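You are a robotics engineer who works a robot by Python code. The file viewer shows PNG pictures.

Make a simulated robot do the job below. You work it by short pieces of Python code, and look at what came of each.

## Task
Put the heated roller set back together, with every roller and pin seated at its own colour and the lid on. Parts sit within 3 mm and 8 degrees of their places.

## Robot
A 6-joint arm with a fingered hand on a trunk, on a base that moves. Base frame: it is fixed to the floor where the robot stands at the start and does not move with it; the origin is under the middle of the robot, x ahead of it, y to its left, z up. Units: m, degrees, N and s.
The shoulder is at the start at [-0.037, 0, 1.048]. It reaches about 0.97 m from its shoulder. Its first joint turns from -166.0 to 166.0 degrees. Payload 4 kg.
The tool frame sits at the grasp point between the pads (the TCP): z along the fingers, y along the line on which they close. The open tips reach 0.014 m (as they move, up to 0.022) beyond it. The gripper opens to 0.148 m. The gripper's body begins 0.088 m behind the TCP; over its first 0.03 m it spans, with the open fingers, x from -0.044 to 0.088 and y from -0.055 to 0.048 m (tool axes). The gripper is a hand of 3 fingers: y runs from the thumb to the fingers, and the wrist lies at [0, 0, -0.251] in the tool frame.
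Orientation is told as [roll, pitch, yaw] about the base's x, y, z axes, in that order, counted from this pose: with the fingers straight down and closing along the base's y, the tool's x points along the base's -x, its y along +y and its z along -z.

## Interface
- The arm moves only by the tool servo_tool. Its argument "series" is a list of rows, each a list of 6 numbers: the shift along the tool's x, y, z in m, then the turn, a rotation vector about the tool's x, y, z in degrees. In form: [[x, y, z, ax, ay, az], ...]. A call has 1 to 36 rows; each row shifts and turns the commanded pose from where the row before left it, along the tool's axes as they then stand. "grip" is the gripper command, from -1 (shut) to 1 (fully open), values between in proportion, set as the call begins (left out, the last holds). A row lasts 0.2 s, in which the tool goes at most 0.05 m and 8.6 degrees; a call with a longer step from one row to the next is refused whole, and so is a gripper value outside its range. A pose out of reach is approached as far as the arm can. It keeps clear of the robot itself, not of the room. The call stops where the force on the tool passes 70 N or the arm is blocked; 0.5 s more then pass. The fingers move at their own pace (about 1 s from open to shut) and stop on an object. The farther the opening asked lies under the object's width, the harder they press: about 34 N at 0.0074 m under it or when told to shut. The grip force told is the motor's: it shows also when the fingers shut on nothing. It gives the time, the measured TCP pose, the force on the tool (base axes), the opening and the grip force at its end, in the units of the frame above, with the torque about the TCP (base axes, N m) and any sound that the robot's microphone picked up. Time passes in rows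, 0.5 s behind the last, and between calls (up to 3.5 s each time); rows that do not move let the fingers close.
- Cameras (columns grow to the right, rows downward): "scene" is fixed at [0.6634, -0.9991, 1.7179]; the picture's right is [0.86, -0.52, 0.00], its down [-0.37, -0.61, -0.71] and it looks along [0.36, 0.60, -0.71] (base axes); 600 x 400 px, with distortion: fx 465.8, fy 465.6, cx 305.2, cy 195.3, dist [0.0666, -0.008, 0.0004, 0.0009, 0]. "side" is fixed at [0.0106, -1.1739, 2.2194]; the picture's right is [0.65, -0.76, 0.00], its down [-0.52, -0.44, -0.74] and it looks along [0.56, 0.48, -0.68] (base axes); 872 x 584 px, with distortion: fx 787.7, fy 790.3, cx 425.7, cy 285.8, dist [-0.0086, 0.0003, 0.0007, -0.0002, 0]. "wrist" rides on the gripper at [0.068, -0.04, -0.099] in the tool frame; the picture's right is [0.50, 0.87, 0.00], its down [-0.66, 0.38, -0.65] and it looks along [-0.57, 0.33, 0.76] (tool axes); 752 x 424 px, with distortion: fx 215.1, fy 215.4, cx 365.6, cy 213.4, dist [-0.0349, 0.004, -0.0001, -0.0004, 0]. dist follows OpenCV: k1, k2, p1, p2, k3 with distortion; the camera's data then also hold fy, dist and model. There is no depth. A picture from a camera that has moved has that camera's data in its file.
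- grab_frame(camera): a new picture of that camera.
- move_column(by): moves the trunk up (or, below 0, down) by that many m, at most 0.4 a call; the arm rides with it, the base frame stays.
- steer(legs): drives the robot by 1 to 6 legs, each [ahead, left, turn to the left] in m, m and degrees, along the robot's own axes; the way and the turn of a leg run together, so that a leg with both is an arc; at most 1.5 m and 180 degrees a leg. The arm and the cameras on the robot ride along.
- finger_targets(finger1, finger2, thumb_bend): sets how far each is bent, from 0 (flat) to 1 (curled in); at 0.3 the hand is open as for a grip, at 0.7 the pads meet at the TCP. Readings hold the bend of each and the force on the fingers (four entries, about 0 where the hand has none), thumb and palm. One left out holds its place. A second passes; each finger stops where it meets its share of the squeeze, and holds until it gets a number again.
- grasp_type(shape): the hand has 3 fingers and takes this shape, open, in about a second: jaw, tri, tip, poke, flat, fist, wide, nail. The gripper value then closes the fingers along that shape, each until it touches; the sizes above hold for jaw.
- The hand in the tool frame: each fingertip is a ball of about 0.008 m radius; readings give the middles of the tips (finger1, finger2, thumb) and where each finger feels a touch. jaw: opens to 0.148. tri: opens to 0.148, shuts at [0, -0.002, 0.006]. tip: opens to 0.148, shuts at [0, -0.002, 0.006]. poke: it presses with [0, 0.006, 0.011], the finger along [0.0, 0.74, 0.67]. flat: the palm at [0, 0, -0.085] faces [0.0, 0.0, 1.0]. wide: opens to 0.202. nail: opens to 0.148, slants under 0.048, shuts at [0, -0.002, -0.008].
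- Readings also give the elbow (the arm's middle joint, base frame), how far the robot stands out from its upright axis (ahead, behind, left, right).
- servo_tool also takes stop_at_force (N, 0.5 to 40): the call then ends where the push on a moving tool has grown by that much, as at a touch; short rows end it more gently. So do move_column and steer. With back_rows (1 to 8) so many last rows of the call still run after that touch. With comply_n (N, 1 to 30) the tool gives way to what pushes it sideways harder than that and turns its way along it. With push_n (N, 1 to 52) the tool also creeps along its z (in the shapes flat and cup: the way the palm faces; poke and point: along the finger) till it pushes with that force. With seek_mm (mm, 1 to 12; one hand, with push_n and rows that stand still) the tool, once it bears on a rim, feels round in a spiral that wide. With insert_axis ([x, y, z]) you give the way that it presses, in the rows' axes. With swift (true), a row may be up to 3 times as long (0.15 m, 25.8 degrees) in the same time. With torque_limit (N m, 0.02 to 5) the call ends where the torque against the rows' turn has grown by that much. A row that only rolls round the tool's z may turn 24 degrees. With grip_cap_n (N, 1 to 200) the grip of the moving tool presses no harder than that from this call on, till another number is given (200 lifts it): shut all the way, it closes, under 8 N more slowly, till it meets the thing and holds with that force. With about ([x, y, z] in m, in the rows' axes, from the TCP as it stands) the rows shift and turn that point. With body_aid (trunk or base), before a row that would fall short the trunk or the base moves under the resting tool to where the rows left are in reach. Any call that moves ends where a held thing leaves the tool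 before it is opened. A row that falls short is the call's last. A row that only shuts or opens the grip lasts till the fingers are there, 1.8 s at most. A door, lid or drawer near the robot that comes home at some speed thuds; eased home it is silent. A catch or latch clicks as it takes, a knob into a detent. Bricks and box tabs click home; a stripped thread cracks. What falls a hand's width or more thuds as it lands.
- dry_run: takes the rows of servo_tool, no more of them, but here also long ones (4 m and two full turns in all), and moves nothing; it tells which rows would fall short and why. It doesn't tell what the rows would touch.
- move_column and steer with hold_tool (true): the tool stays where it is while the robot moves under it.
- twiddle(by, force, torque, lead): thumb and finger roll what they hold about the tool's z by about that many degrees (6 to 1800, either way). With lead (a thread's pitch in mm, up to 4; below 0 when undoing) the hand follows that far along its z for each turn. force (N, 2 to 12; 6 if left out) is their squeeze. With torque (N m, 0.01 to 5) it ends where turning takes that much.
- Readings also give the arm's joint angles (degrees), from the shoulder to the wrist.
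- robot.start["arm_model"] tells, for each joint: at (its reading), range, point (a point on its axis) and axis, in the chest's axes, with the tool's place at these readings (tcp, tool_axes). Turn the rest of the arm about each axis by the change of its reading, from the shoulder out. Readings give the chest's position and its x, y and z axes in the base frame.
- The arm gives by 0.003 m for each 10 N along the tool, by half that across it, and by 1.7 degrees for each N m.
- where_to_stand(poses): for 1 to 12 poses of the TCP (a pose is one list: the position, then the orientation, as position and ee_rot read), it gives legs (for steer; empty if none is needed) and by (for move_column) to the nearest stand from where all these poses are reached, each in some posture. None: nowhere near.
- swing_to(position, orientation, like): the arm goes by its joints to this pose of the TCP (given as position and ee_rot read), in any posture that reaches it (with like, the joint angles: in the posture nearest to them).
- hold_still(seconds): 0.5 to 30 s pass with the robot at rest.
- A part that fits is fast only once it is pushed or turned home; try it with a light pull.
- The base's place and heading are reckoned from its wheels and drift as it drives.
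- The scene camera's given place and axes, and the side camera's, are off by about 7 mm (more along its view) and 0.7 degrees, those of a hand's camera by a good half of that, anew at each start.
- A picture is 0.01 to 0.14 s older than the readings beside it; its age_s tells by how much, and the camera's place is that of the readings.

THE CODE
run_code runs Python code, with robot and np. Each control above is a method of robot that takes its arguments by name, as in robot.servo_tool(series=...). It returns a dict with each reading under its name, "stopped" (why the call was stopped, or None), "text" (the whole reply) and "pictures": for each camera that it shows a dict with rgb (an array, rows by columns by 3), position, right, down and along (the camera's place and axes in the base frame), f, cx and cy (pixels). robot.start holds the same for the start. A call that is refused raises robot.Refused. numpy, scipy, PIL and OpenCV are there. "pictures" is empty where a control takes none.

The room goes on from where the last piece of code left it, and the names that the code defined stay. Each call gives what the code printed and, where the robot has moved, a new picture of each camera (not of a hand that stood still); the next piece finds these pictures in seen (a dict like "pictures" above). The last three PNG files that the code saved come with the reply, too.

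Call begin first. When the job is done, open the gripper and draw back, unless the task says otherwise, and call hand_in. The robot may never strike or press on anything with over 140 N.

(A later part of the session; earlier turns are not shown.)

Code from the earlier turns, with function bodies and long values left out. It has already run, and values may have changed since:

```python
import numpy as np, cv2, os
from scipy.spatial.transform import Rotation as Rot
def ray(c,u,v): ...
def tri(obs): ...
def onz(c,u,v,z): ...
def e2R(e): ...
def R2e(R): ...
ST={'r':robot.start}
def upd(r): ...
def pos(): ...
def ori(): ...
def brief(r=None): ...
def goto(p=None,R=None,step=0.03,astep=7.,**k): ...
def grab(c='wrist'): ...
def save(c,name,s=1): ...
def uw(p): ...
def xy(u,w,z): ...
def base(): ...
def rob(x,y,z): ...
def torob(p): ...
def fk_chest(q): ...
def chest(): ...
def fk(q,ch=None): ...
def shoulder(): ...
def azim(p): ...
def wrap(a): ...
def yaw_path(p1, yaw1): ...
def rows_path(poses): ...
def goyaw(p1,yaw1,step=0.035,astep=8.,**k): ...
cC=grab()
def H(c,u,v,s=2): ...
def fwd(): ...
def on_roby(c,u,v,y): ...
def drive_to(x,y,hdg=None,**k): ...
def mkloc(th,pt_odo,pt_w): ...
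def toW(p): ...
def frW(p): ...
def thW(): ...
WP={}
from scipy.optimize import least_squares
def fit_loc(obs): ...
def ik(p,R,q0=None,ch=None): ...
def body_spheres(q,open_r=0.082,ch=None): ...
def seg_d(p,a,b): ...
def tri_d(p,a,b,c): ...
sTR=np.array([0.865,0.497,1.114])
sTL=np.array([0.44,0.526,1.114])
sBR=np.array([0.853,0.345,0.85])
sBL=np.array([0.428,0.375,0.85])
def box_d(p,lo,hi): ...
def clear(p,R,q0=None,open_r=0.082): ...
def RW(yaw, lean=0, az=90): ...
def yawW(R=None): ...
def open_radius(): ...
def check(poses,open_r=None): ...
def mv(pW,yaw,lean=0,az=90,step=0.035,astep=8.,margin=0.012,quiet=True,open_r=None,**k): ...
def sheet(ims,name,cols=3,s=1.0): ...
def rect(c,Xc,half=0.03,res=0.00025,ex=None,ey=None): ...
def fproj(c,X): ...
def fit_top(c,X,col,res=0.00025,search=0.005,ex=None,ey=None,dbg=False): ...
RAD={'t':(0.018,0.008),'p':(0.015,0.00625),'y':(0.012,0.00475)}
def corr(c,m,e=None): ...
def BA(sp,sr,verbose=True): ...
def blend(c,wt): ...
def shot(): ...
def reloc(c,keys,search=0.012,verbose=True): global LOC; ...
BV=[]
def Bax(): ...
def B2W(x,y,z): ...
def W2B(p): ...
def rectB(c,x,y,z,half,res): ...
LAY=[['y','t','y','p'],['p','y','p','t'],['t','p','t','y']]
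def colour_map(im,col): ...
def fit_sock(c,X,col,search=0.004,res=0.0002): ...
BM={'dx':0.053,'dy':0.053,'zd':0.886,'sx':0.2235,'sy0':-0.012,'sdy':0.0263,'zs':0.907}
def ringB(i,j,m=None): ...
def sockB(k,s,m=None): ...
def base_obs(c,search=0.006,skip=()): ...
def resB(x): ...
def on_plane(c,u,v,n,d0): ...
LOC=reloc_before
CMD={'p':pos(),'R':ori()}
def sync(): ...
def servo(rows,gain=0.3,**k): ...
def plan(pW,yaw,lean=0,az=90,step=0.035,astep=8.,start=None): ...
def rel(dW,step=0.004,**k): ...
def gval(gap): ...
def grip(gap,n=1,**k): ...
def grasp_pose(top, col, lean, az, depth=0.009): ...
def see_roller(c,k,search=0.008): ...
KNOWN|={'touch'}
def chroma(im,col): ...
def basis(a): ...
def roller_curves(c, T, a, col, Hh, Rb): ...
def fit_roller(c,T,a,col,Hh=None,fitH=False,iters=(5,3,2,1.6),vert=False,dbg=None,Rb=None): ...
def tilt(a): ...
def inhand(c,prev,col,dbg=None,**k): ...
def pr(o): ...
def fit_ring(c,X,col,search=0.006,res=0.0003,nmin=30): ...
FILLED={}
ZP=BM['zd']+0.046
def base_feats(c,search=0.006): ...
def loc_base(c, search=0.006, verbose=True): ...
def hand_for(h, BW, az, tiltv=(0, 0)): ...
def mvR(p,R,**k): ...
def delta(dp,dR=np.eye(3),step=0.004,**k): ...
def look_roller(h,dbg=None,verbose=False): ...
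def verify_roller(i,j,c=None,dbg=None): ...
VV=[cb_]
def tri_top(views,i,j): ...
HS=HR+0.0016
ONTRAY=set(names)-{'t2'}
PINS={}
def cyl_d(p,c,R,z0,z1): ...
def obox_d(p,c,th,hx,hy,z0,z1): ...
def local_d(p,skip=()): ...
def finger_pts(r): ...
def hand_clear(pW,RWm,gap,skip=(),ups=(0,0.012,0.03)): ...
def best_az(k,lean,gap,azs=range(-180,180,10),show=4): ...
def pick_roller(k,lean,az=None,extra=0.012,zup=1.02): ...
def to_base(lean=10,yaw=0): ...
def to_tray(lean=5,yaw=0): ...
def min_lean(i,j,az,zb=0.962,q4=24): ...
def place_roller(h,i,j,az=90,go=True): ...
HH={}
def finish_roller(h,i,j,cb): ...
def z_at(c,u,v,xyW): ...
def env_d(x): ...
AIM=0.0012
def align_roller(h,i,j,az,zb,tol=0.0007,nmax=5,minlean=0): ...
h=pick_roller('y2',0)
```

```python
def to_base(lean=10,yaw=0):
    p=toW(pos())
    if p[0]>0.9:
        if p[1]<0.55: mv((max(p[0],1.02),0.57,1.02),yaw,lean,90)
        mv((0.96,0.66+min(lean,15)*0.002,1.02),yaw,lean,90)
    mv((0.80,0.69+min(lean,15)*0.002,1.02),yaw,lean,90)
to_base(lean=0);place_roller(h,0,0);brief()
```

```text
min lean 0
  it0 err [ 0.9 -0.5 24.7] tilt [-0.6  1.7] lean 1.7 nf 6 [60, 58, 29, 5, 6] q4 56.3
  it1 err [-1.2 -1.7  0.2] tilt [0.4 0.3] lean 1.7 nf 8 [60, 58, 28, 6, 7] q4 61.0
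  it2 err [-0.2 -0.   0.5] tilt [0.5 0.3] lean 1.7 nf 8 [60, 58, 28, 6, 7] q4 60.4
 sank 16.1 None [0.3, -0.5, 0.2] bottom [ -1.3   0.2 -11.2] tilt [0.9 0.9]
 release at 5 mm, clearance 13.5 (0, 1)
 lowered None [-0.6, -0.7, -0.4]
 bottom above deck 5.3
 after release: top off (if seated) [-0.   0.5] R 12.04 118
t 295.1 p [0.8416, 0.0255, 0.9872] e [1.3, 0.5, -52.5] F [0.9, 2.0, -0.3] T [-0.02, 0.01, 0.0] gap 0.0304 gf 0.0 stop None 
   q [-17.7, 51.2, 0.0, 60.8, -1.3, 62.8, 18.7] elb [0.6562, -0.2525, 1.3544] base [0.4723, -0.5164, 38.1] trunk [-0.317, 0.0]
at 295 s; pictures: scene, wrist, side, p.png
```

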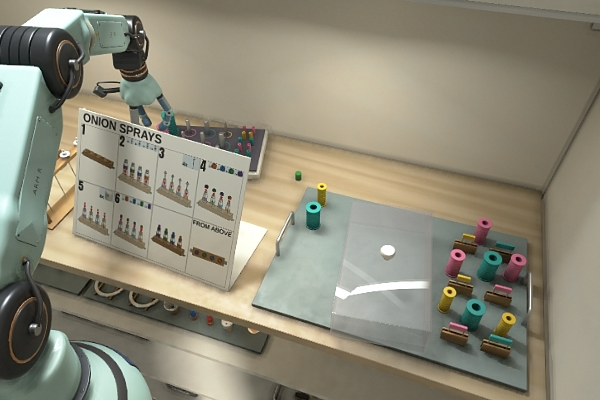

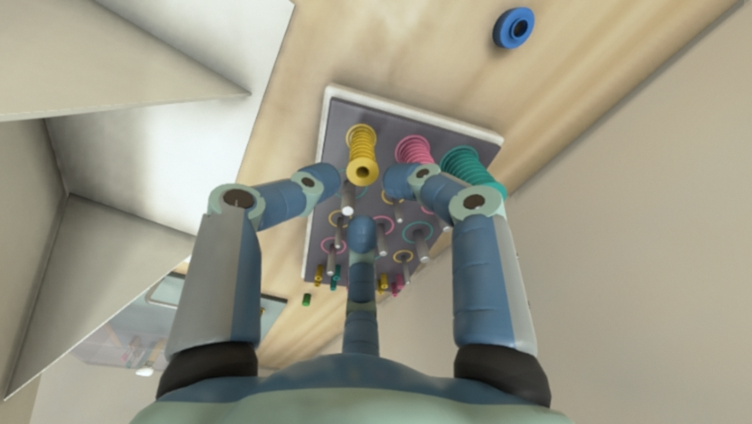

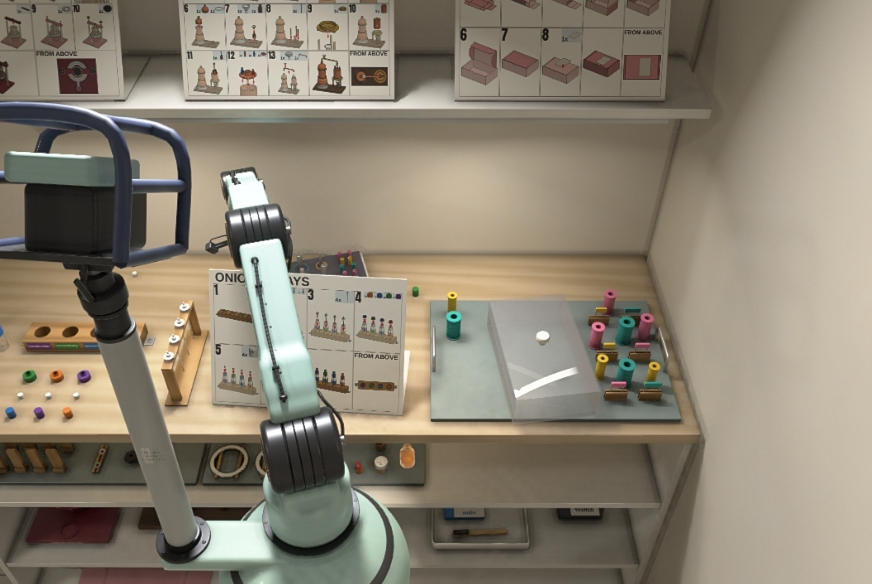

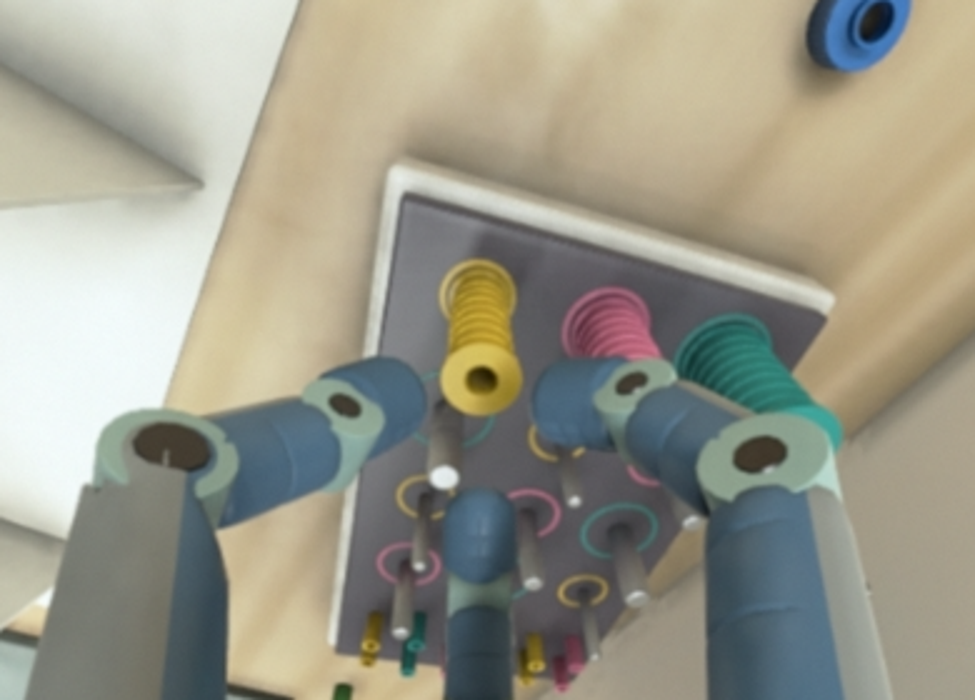

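```python
r=upd(robot.hold_still(seconds=0.6));print(r.get('mean force'))
def robW(): return np.r_[toW(base()[0])[:2],wrap(ST['r']['robot x, y, heading'][2]-thW())]
def drive_W(u,w,hd=90):
    b0_,h0_=base();cp=torob(CMD['p']);cR=Rot.from_euler('z',-h0_).as_matrix()@CMD['R']
    t=frW([u,w,0]);r,dt,d=drive_to(t[0],t[1],thW()+hd)
    b1,h1=base();CMD['p']=rob(*cp);CMD['R']=Rot.from_euler('z',h1).as_matrix()@cR
    if r['stopped'] or np.linalg.norm(CMD['p']-pos())>0.005: print(' drive:',r['stopped'],(CMD['p']-pos())*1000);sync()
    extra={a:b for a,b in r.items() if a not in KNOWN}
    print(' drove to',robW().round(4),r['stopped'],extra or '');return r
def fit_loc(obs):
    b=base()[0];w0=robW()
    def mk(x):
        th_=np.radians(ST['r']['robot x, y, heading'][2]-x[2]);return mkloc(th_,b,[x[0],x[1],0])
    def res(x):
        L=mk(x);return np.r_[np.concatenate([(fproj(c,np.array(X)@L['R'].T+L['t'])[0]-[u,v])/0.4 for c,u,v,X in obs]),(x[:2]-w0[:2])/0.008,(x[2]-w0[2])/0.8]
    s=least_squares(res,w0,x_scale=[0.001,0.001,0.1],loss='soft_l1');return mk(s.x),s.fun[:-3]*0.4
def relocT(search=0.014): return reloc(shot(),sorted(ONTRAY),search=search)
to_tray(lean=0);mv((1.03,0.55,1.04),30);mv((0.98,0.36,1.14),60)
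drive_W(1.10,0.0)
mv((1.25,0.42,1.06),60);relocT()
TV=[]
for pW,yaw in [((1.33,0.45,1.0),60),((1.33,0.57,0.99),60),((1.33,0.52,0.99),0),((1.34,0.50,0.99),-100)]:
    mv(pW,yaw);TV.append(shot())
sheet([c['rgb'][0:300,100:650] for c in TV],'a.png',2,1.7)
```

```text
[-0.02, 0.2, -0.25]
 drive: None [-4.0206 -4.5294 -0.64  ]
 drove to [ 1.0918 -0.0027 89.7827] None 
reloc ['p2', 'p3', 't1', 't4', 'y3', 'y4'] res px 2.15 robot [ 1.0935 -0.005 ] 89.93
at 321 s; pictures: scene, wrist, side, a.png
```

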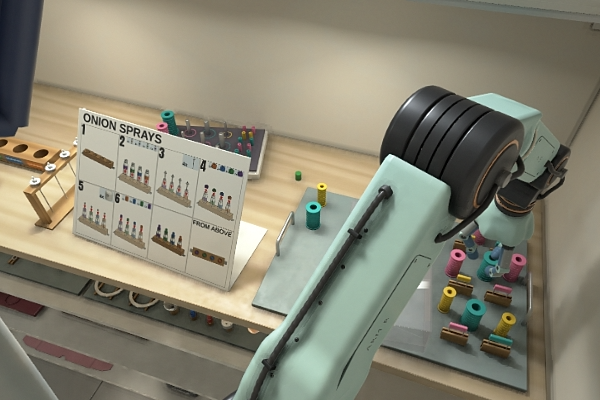

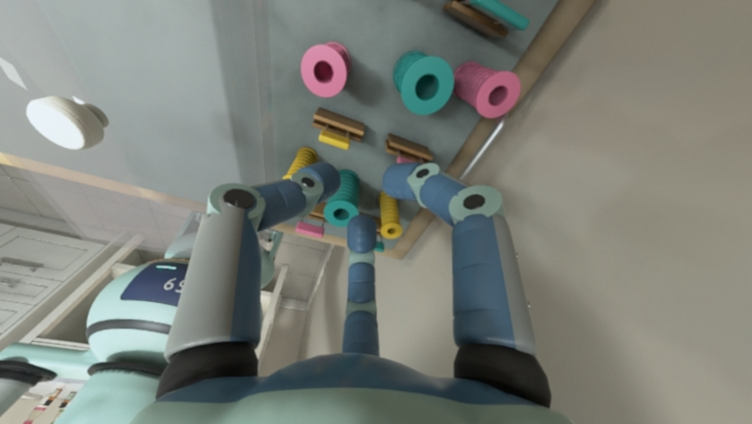

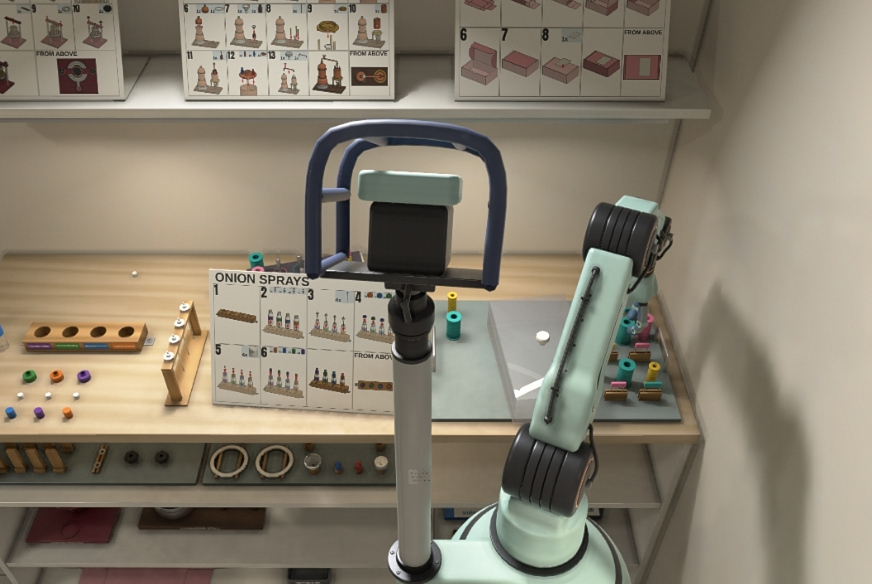

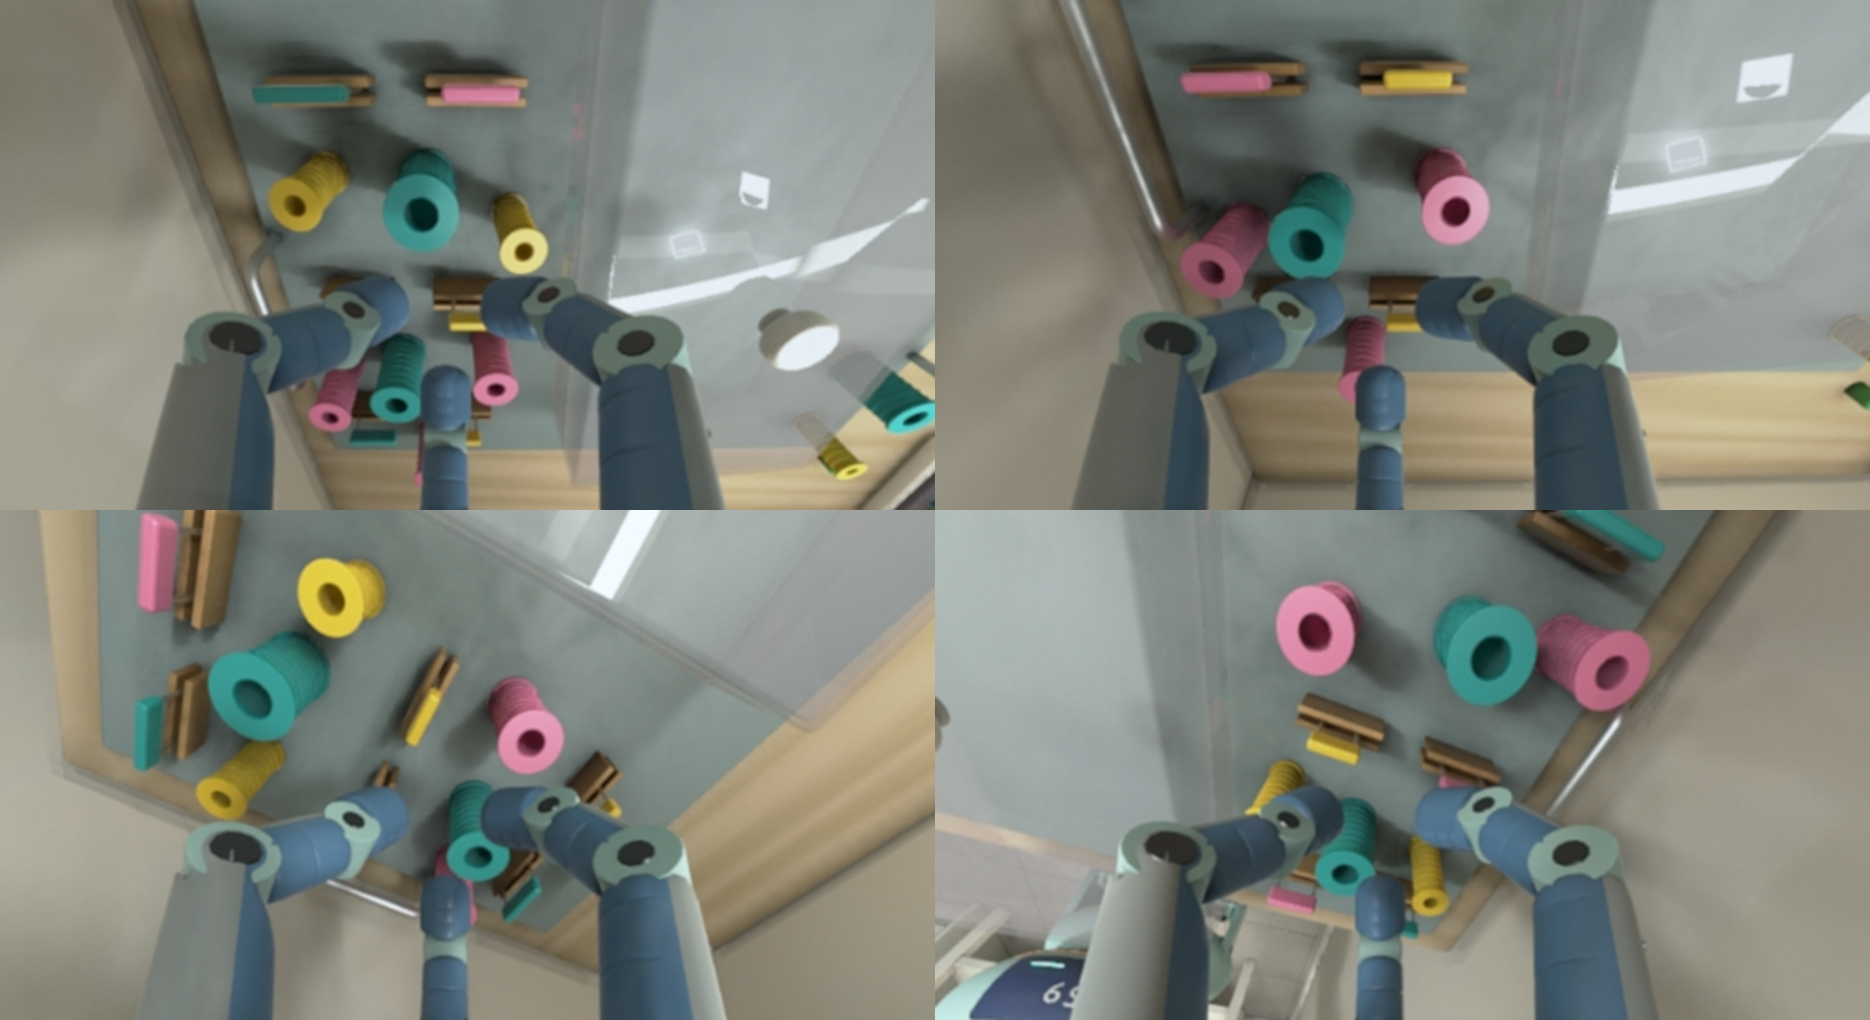

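```python
for k in sorted(ONTRAY):
    o=[]
    for v in TV:
        uv=fproj(v,frW(WP[k]))[0]
        if not(10<uv[0]<742 and 10<uv[1]<370): continue
        f=fit_top(v,frW(WP[k]),k[0],search=0.008)
        if f and f['inl']>=90: o.append((v,*f['uv'],toW(f['X'])))
    if len(o)>=2 and WP[k][0]>1.2:
        X,e=tri([x[:3] for x in o]);print(k,toW(X),e,(np.mean([x[3] for x in o],0)-WP[k])*1000);WP[k]=np.mean([x[3] for x in o],0)
    elif o: print(k,'one view',(o[0][3]-WP[k])*1000)
def G(n,u,v):
    u-= (n%2)*935;v-=(n//2)*510;return (TV[n],100+(u+.5)/1.7-.5,(v+.5)/1.7-.5)
for nm,o in [('P2 top',[G(0,482,96),G(2,148,562)]),('T2 top',[G(0,300,95),G(2,142,735)]),('Y2 top',[G(1,1419,79),G(2,424,718),G(3,1331,752)])]:
    X,e=tri(o);print(nm,toW(X),e)
sheet([rect(v,frW([1.355,0.50,0.905]),(0.09,0.17),0.0004) for v in TV],'a.png',4)
sheet([TV[2]['rgb'][0:170,150:300],TV[3]['rgb'][90:260,260:450]],'b.png',2,5)
```

```text
p3 [1.2955 0.5458 0.925 ] [0.0002, 0.0008, 0.0004, 0.0006] [-0.0589 -0.2953  0.    ]
p4 [1.4135 0.5747 0.9249] [0.0003, 0.0006, 0.0004] [-3.7481  1.6413  0.    ]
t3 [1.364  0.5614 0.9252] [0.0003, 0.0007, 0.0004, 0.0005] [ 0.0348 -0.3884  0.    ]
t4 [1.3401 0.4308 0.9254] [0.0002, 0.0004, 0.0003] [-0.203  -0.1977  0.    ]
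y3 [1.2896 0.4486 0.9251] [0.0002, 0.0002] [-0.0502 -0.0576  0.    ]
y4 [1.3983 0.4265 0.9254] [0.0002, 0.0004, 0.0003] [-0.16   -0.5498  0.    ]
P2 top [1.3134 0.3848 0.9185] [0.0001, 0.0001]
T2 top [1.388  0.3847 0.917 ] [0.0, 0.0]
Y2 top [1.3134 0.4987 0.9178] [0.001, 0.0008, 0.0006]
at 321 s; pictures: a.png, b.png
```

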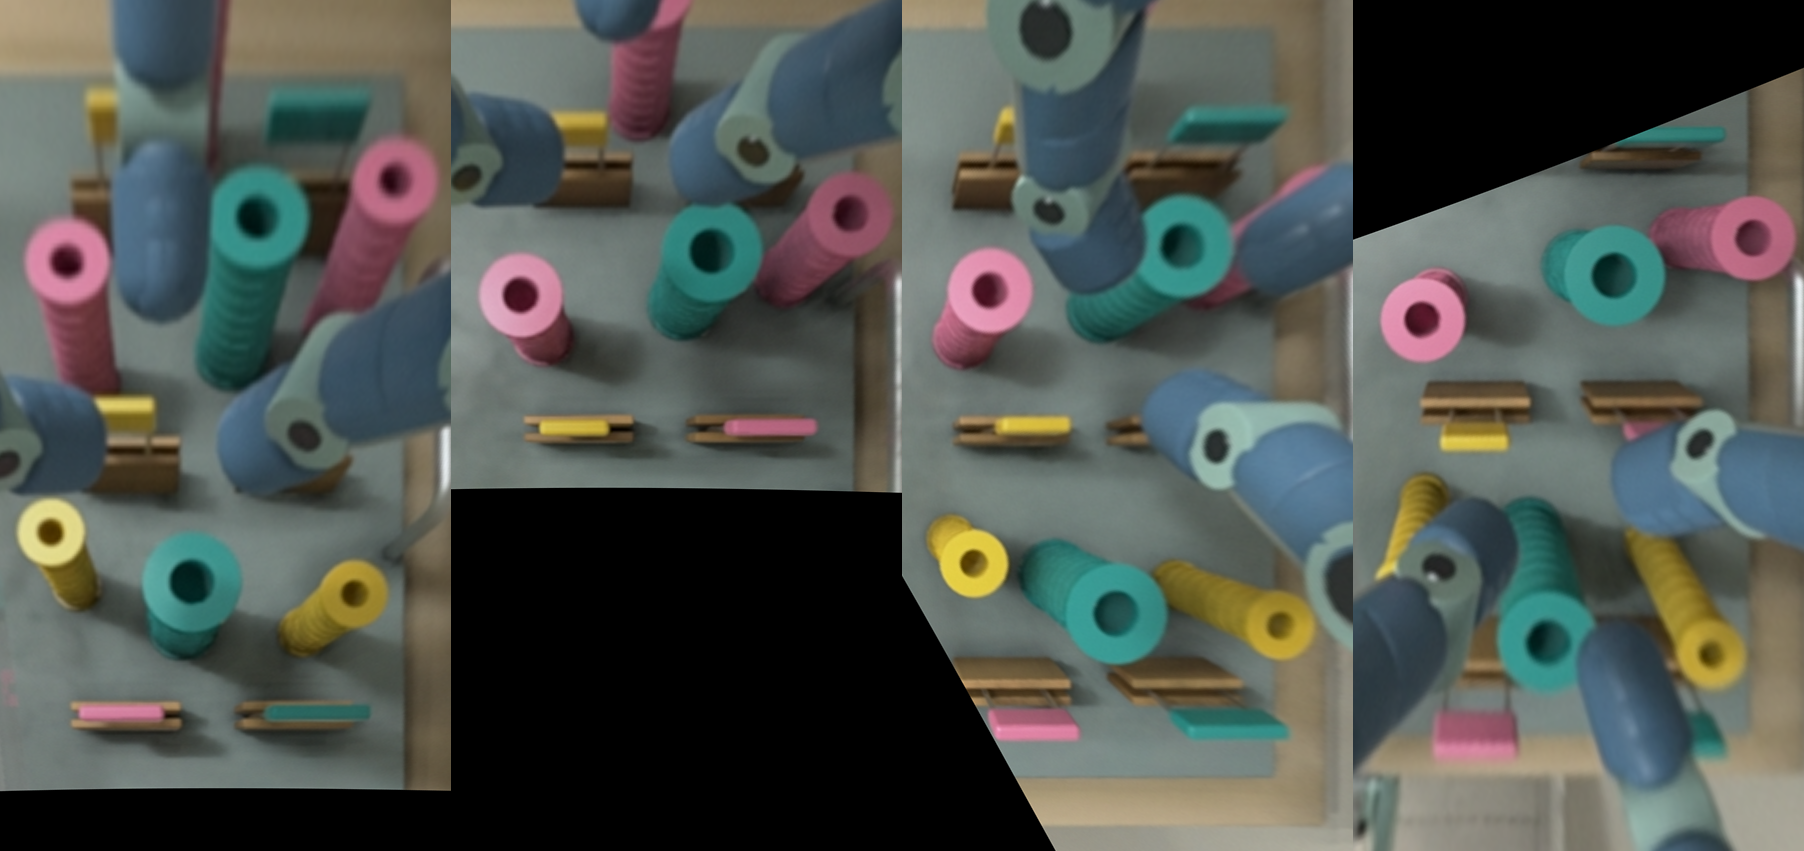

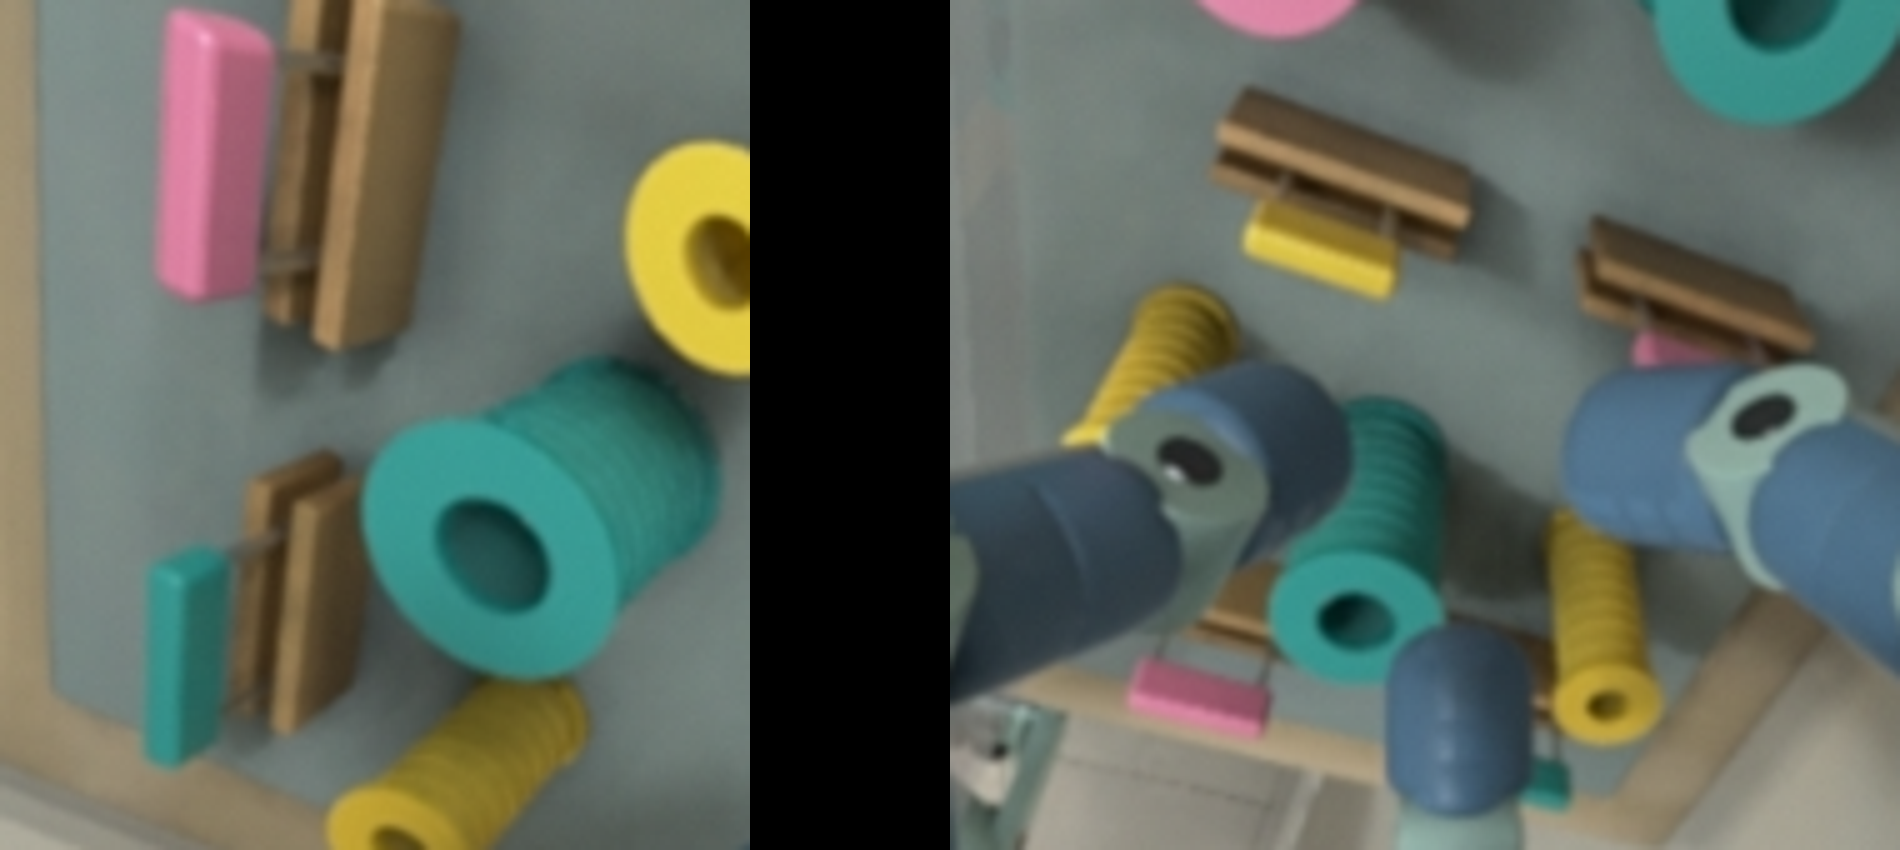

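```python
for nm,col,u,w in [('P2','p',1.3134,0.3848),('T2','t',1.388,0.3847),('Y2','y',1.3134,0.4987),('P1','p',1.388,0.4987),('Y1','y',1.3134,0.6126),('T1','t',1.388,0.6126)]:
    PINS[nm]={'col':col,'c':np.array([u,w,0.913]),'hc':np.array([u,w,0.88]),'th':0.0,'tray':True}
f=fit_top(TV[1],frW(WP['p2']),'p',search=0.01);print(f and (toW(f['X']),f['inl']))
print('handle',z_at(*G(1,1168,232),[1.443,0.565]),z_at(*G(0,250,268),[1.443,0.47]),toW(onz(*G(0,275,238),0.865)))
for k,ln in [('p3',20),('p2',20),('p4',20),('y3',7),('y4',7),('t4',0),('t3',20),('t4',20),('p4',8),('p2',8),('y4',0),('y3',0)]:
    print(k,ln,end='');best_az(k,ln,2*RAD[k[0]][0]+0.010,show=3)
```

```text
(array([1.3417, 0.6559, 0.9246]), 56)
handle [1.4437 0.5638 0.8996] [1.4438 0.469  0.9018] [1.4415 0.4657 0.865 ]
p3 20 az options [(np.float64(10.55), 160, np.float64(11.1), 't3', 81, -117), (np.float64(10.28), 150, np.float64(10.8), 'Y2', 85, -110), (np.float64(7.09), -70, np.float64(8.4), 't3', 60, 149)]
p2 20 az options [(np.float64(10.9), -20, np.float64(11.8), 'T1', 30, 101), (np.float64(7.64), 90, np.float64(7.6), 't3', 71, -36), (np.float64(6.56), -10, np.float64(7.4), 'T1', 42, 94)]
p4 20 az options [(np.float64(6.1), 80, np.float64(6.2), 'P1', 85, -38), (np.float64(5.42), 90, np.float64(5.4), 't3', 83, -53), (np.float64(3.3), 70, np.float64(3.5), 'T1', 86, -21)]
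y3 7 az options [(np.float64(1.27), 70, np.float64(1.4), 'lid', 112, -8)]
y4 7 az options [(np.float64(5.59), 30, np.float64(6.1), 't4', 104, 28), (np.float64(4.56), 140, np.float64(5.0), 't4', 98, -100), (np.float64(2.26), 40, np.float64(2.7), 'T2', 104, 15)]
t4 0 az options [(np.float64(7.9), 140, np.float64(8.3), 'T2', 104, -82), (np.float64(7.74), 20, np.float64(8.3), 'T2', 104, 38), (np.float64(6.94), -100, np.float64(8.3), 'T2', 104, 158)]
t3 20 az options [(np.float64(7.66), 40, np.float64(8.1), 'p3', 92, 46), (np.float64(4.42), 130, np.float64(4.7), 'P1', 80, -95), (np.float64(3.65), 50, np.float64(4.0), 'p4', 94, 28)]
t4 20 az options [(np.float64(2.55), -90, np.float64(4.0), 'Y2', 85, 159), (np.float64(2.45), 150, np.float64(2.9), 'T2', 102, -126), (np.float64(1.95), -60, np.float64(3.2), 'y4', 92, 140)]
p4 8 az options [(np.float64(8.09), 90, np.float64(8.1), 't3', 69, -36), (np.float64(4.13), 80, np.float64(4.2), 'T1', 70, -24), (np.float64(1.99), 100, np.float64(2.1), 't3', 68, -47)]
p2 8 az options [(np.float64(8.66), 90, np.float64(8.7), 'Y1', 53, -25), (np.float64(8.18), -20, np.float64(9.1), 'T1', 34, 94), (np.float64(6.11), 160, np.float64(6.7), 'Y1', 33, -97)]
y4 0 az options [(np.float64(7.66), 150, np.float64(8.1), 't4', 97, -98), (np.float64(7.66), 30, np.float64(8.1), 't4', 97, 22), (np.float64(7.32), 40, np.float64(7.7), 'T2', 97, 12)]
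y3 0 az options [(np.float64(2.39), 70, np.float64(2.6), 't4', 105, -6), (np.float64(1.75), -170, np.float64(2.6), 't4', 105, -126), (np.float64(1.43), -50, np.float64(2.6), 't4', 105, 114)]
at 321 s; pictures: none, as the robot has not moved
```

```python
WP['p2'][:2]=[1.342,0.656]
def go_S1(lean,wt=0.030):
    u=robW()[0];p=toW(pos());mv((u+0.24,0.38,1.10),0,lean,90)
    drive_W(0.705,0.008)
    mv((1.05,0.38,1.08),0,lean,90)
    o=relocT()
    if o is None: raise RuntimeError('no fix')
    w=robW()
    if w[1]<wt-0.007: drive_W(w[0] if abs(w[0]-0.705)<0.015 else 0.705,wt-0.001,w[2])
def go_S2():
    mv((1.03,0.55,1.04),0);mv((robW()[0]+0.25,0.38,1.10),0)
    drive_W(1.10,0.0);mv((1.28,0.42,1.04),60);return relocT()
def fix_loc_from_base(verbose=True):
    # move the counter frame so that the base sits at its modelled place
    global LOC
    c=shot();cb=loc_base(c,search=0.008,verbose=verbose)
    if cb is None or cb['nfeat']<4: save(c,'a.png',2);raise RuntimeError('no base fix')
    dth=np.radians(cb['drot'][2]);Rz=Rot.from_euler('z',-dth).as_matrix()
    ref=frW(B2W(0.1,0.05,0.9));dRf=Rot.from_rotvec(np.radians(cb['drot'])).as_matrix()
    ref_odo=c['position']+dRf.T@(ref-cb['position'])
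    LOC=mkloc(np.radians(thW())-dth,ref_odo,B2W(0.1,0.05,0.9));print(' robot',robW().round(4));return c
h=pick_roller('p3',20,extra=0.010);go_S1(15);to_base(lean=17);brief()
mv((0.66,0.74,1.02),0,17,90);c=fix_loc_from_base();cb_,h=look_roller(h,verbose=True);pr(h)
```

```text
az options [(np.float64(10.55), 160, np.float64(11.1), 't3', 81, -117), (np.float64(10.28), 150, np.float64(10.8), 'Y2', 85, -110), (np.float64(7.09), -70, np.float64(8.4), 't3', 60, 149), (np.float64(5.36), -60, np.float64(6.6), 't3', 64, 142)]
 roller seen off [ 0.6 -0.6  0. ]
 pregrasp err [-0.2  0.5  1.1] [-0.   0.2  1.4] [60, 58, 16, 17, 16]
 gap 0.0231 [9.2, 9.1, 0.0, 0.0, 8.3, 0.0]
top_t [ 0.9  4.1 -6.8] bot_t [  1.7 -10.5  51.5] lean 14.0 tilt [ 5.9 -1.2] n [60, 49, 33, 10, 2] rms 0.19
 drove to [ 0.7124  0.0104 89.2339] None 
reloc ['t1', 't4', 'y1', 'y3'] res px 0.16 robot [0.7082 0.0121] 89.53
 drove to [ 0.7042  0.0261 89.93  ] None 
t 352.2 p [1.0803, -0.1794, 1.0194] e [16.8, 0.1, -52.7] F [0.7, 0.6, -0.7] T [0.01, 0.0, 0.01] gap 0.0221 gf 12.3 stop None 
   q [8.8, 45.3, 0.0, 68.2, 4.5, 46.1, -11.5] elb [0.7346, -0.3796, 1.3845] base [0.4697, -0.522, 37.3] trunk [-0.317, 0.0]
 base fit 12 / 12 med px 0.04 shift mm [-0.6 -1.4  1. ] rot [ 0.   -0.03  0.25]
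 robot [ 0.7068  0.025  90.1796]
 base fit 12 / 12 med px 0.04 shift mm [-0. -0.  1.] rot [ 0.   -0.03  0.  ]
top_t [ 0.9  4.1 -6.9] bot_t [ 1.8 -7.9 51.9] lean 11.6 tilt [ 1.  -5.4] n [53, 51, 32, 7, 3] rms 0.21
at 354 s; pictures: scene, wrist, side, h.png
```

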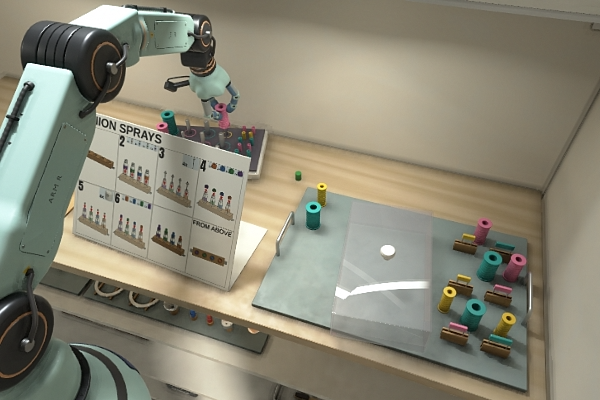

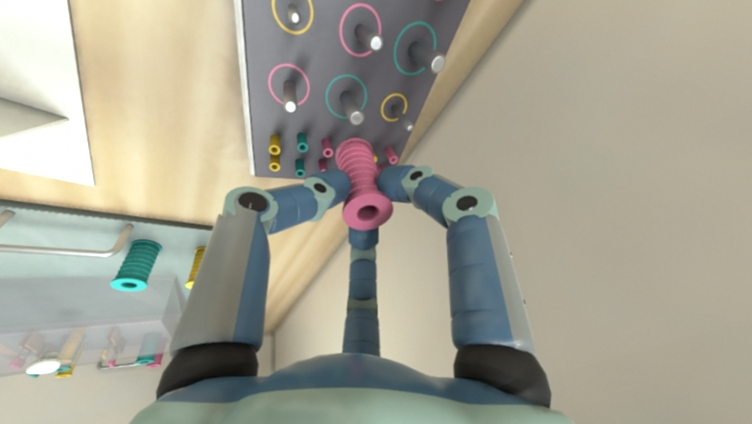

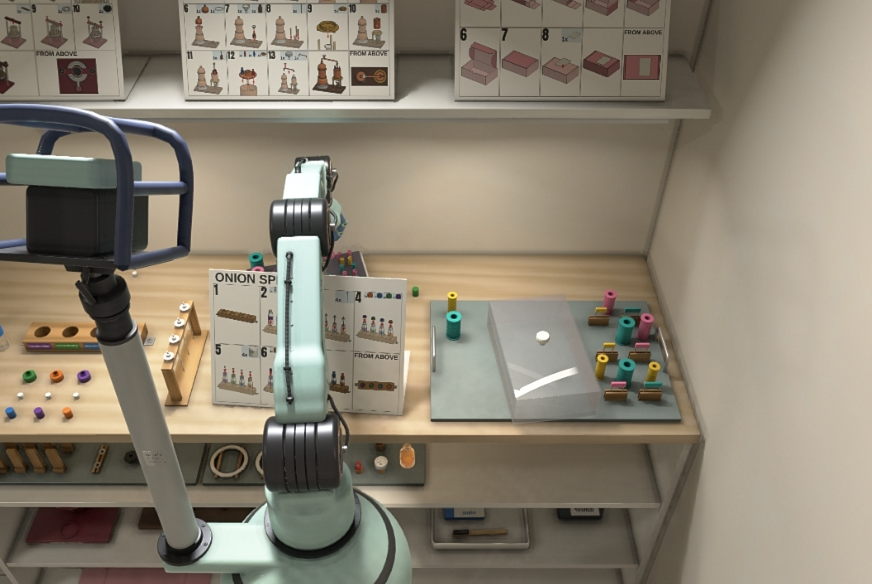

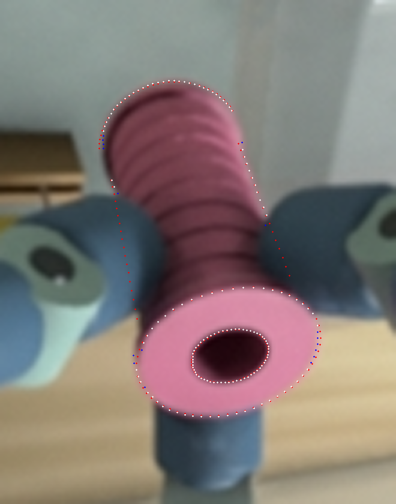

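```python
w=robW();drive_W(w[0],0.031,w[2]);fix_loc_from_base();cb_,h=look_roller(h);place_roller(h,1,2);brief()
```

```text
drove to [ 0.7078  0.0331 90.3796] None 
 base fit 11 / 11 med px 0.05 shift mm [-0.8 -1.   0.2] rot [ 0.02 -0.03 -0.13]
 robot [ 0.7054  0.032  90.2536]
 min lean 13
  it0 err [ 3.1 -0.3 27.7] tilt [-0.1 -2.1] lean 11.1 nf 12 [60, 58, 37, 10, 4] q4 30.0
  it1 err [ 0.9 -1.  -0.1] tilt [-0.4 -0.6] lean 11.0 nf 12 [60, 56, 31, 9, 4] q4 24.2
  it2 err [ 0.4  0.1 -0.8] tilt [-0.4 -0.6] lean 10.9 nf 12 [60, 56, 33, 10, 3] q4 22.2
 sank 16.3 None [-0.3, 0.9, 0.1] bottom [ -0.9  -0.5 -12.7] tilt [ 0.6 -2. ]
 release at 5 mm, clearance 6.0 (1, 1)
 lowered None [-0.6, 0.1, 0.1]
top_t [ 0.4  4.2 -6.8] bot_t [ 1.5 -6.5 52.2] lean 10.3 tilt [-0.1 -1.2] n [60, 59, 2, 7, 2] rms 0.21
Traceback (most recent call last):
  File "code51", line 2, in <module>
    w=robW();drive_W(w[0],0.031,w[2]);fix_loc_from_base();cb_,h=look_roller(h);place_roller(h,1,2);brief()
                                                                               ~~~~~~~~~~~~^^^^^^^
  File "code43", line 22, in place_roller
    HH['h']=h;return finish_roller(h,i,j,cb)
                     ~~~~~~~~~~~~~^^^^^^^^^^
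  File "code43", line 34, in finish_roller
    cb,h=look_roller(h);print(' bottom above deck',round((toW(h['B'])[2]-BM['zd'])*1000,1))
         ~~~~~~~~~~~^^^
  File "code38", line 8, in look_roller
    if h2['n'][2]<12 or h2['n'][1]<25 or np.linalg.norm(h2['Bt']-h['Bt'])>0.005: pr(h2);raise RuntimeError('roller fit poor')
                                                                                        ^^^^^^^^^^^^^^^^^^^^^^^^^^^^^^^^^^^^^
RuntimeError: roller fit poor
at 364 s; pictures: scene, wrist, side
```

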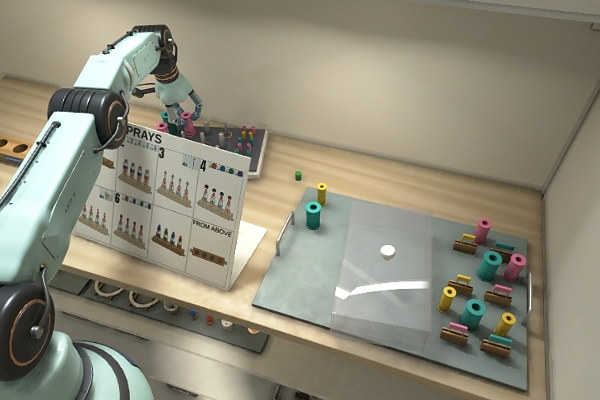

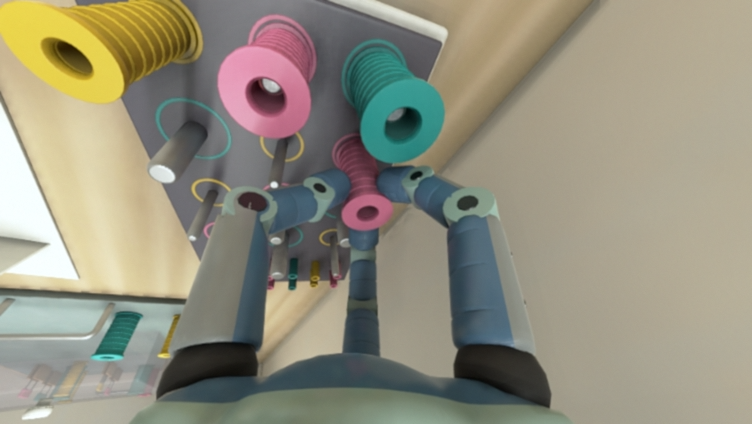

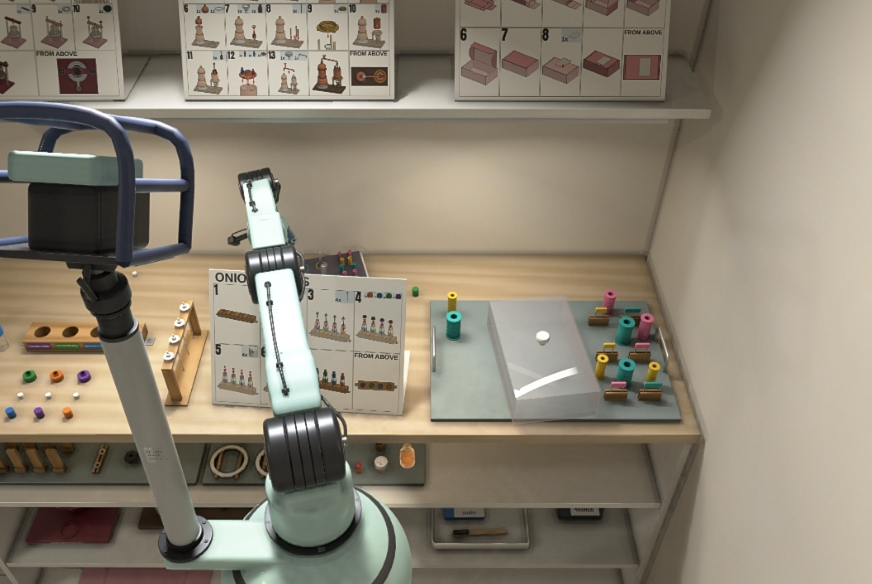

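```python
def release_roller(h,i,j):
    col=h['col'];gap=2*RAD[col][0]+0.006
    zb=(pos()+ori()@h['Bt'])[2];print(' bottom above deck',round((zb-BM['zd'])*1000,1))
    if zb>ZP-0.008: raise RuntimeError('too high to let go')
    grip(gap,n=3);rel([0,0,0.985-toW(pos())[2]],step=0.006,stop_at_force=3)
    FILLED[(i,j)]=None;c=loc_base(shot(),verbose=False)
    f=fit_top(c,frW(B2W(i*BM['dx'],j*BM['dy'],BM['zd']+HS)),col)
    if f:
        off=W2B(toW(f['X']))-[i*BM['dx'],j*BM['dy'],0];print(' after release: top off (if seated)',(off[:2]*1000).round(1),'R',round(f['R']*1000,2),f['inl'])
        if f['inl']>80 and np.linalg.norm(off[:2])<0.002: FILLED[(i,j)]=toW(f['X'])
    save(c['rgb'][20:300,170:560],'p.png',2.5);return c
def finish_roller(h,i,j,cb):
    col=h['col'];gap=2*RAD[col][0]+0.006
    pW=toW(cb['tp']);Rw=LOC['R'].T@cb['tR'];zb=toW(h['B'])[2]
    for zr in np.arange(0.004,0.032,0.002):
        cl=hand_clear(pW+[0,0,BM['zd']+zr-zb],Rw,gap+0.002,skip=((i,j),))
        if cl[0]>0.002: break
    print(' release at',round(zr*1000),'mm, clearance',round(cl[0]*1000,1),cl[1])
    t=toW(h['T'])-B2W(i*BM['dx'],j*BM['dy'],0)
    r=rel([-0.5*t[0],-0.5*t[1],min(0,BM['zd']+zr-zb)],step=0.003,stop_at_force=5);print(' lowered',r['stopped'],r['wrist_force'])
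    return release_roller(h,i,j)
release_roller(HH['h'],1,2);brief()
```

```text
bottom above deck 3.5
 after release: top off (if seated) [0.4 0.2] R 15.1 117
t 367.7 p [0.9553, 0.0709, 0.9851] e [11.6, -1.4, -53.3] F [0.1, 0.7, -0.1] T [-0.01, 0.0, 0.03] gap 0.035 gf 0.0 stop None 
   q [-15.0, 70.8, 0.0, 22.0, -5.5, 72.7, 16.4] elb [0.6984, -0.2309, 1.2308] base [0.4768, -0.5179, 37.5] trunk [-0.317, 0.0]
at 368 s; pictures: scene, wrist, side, p.png
```

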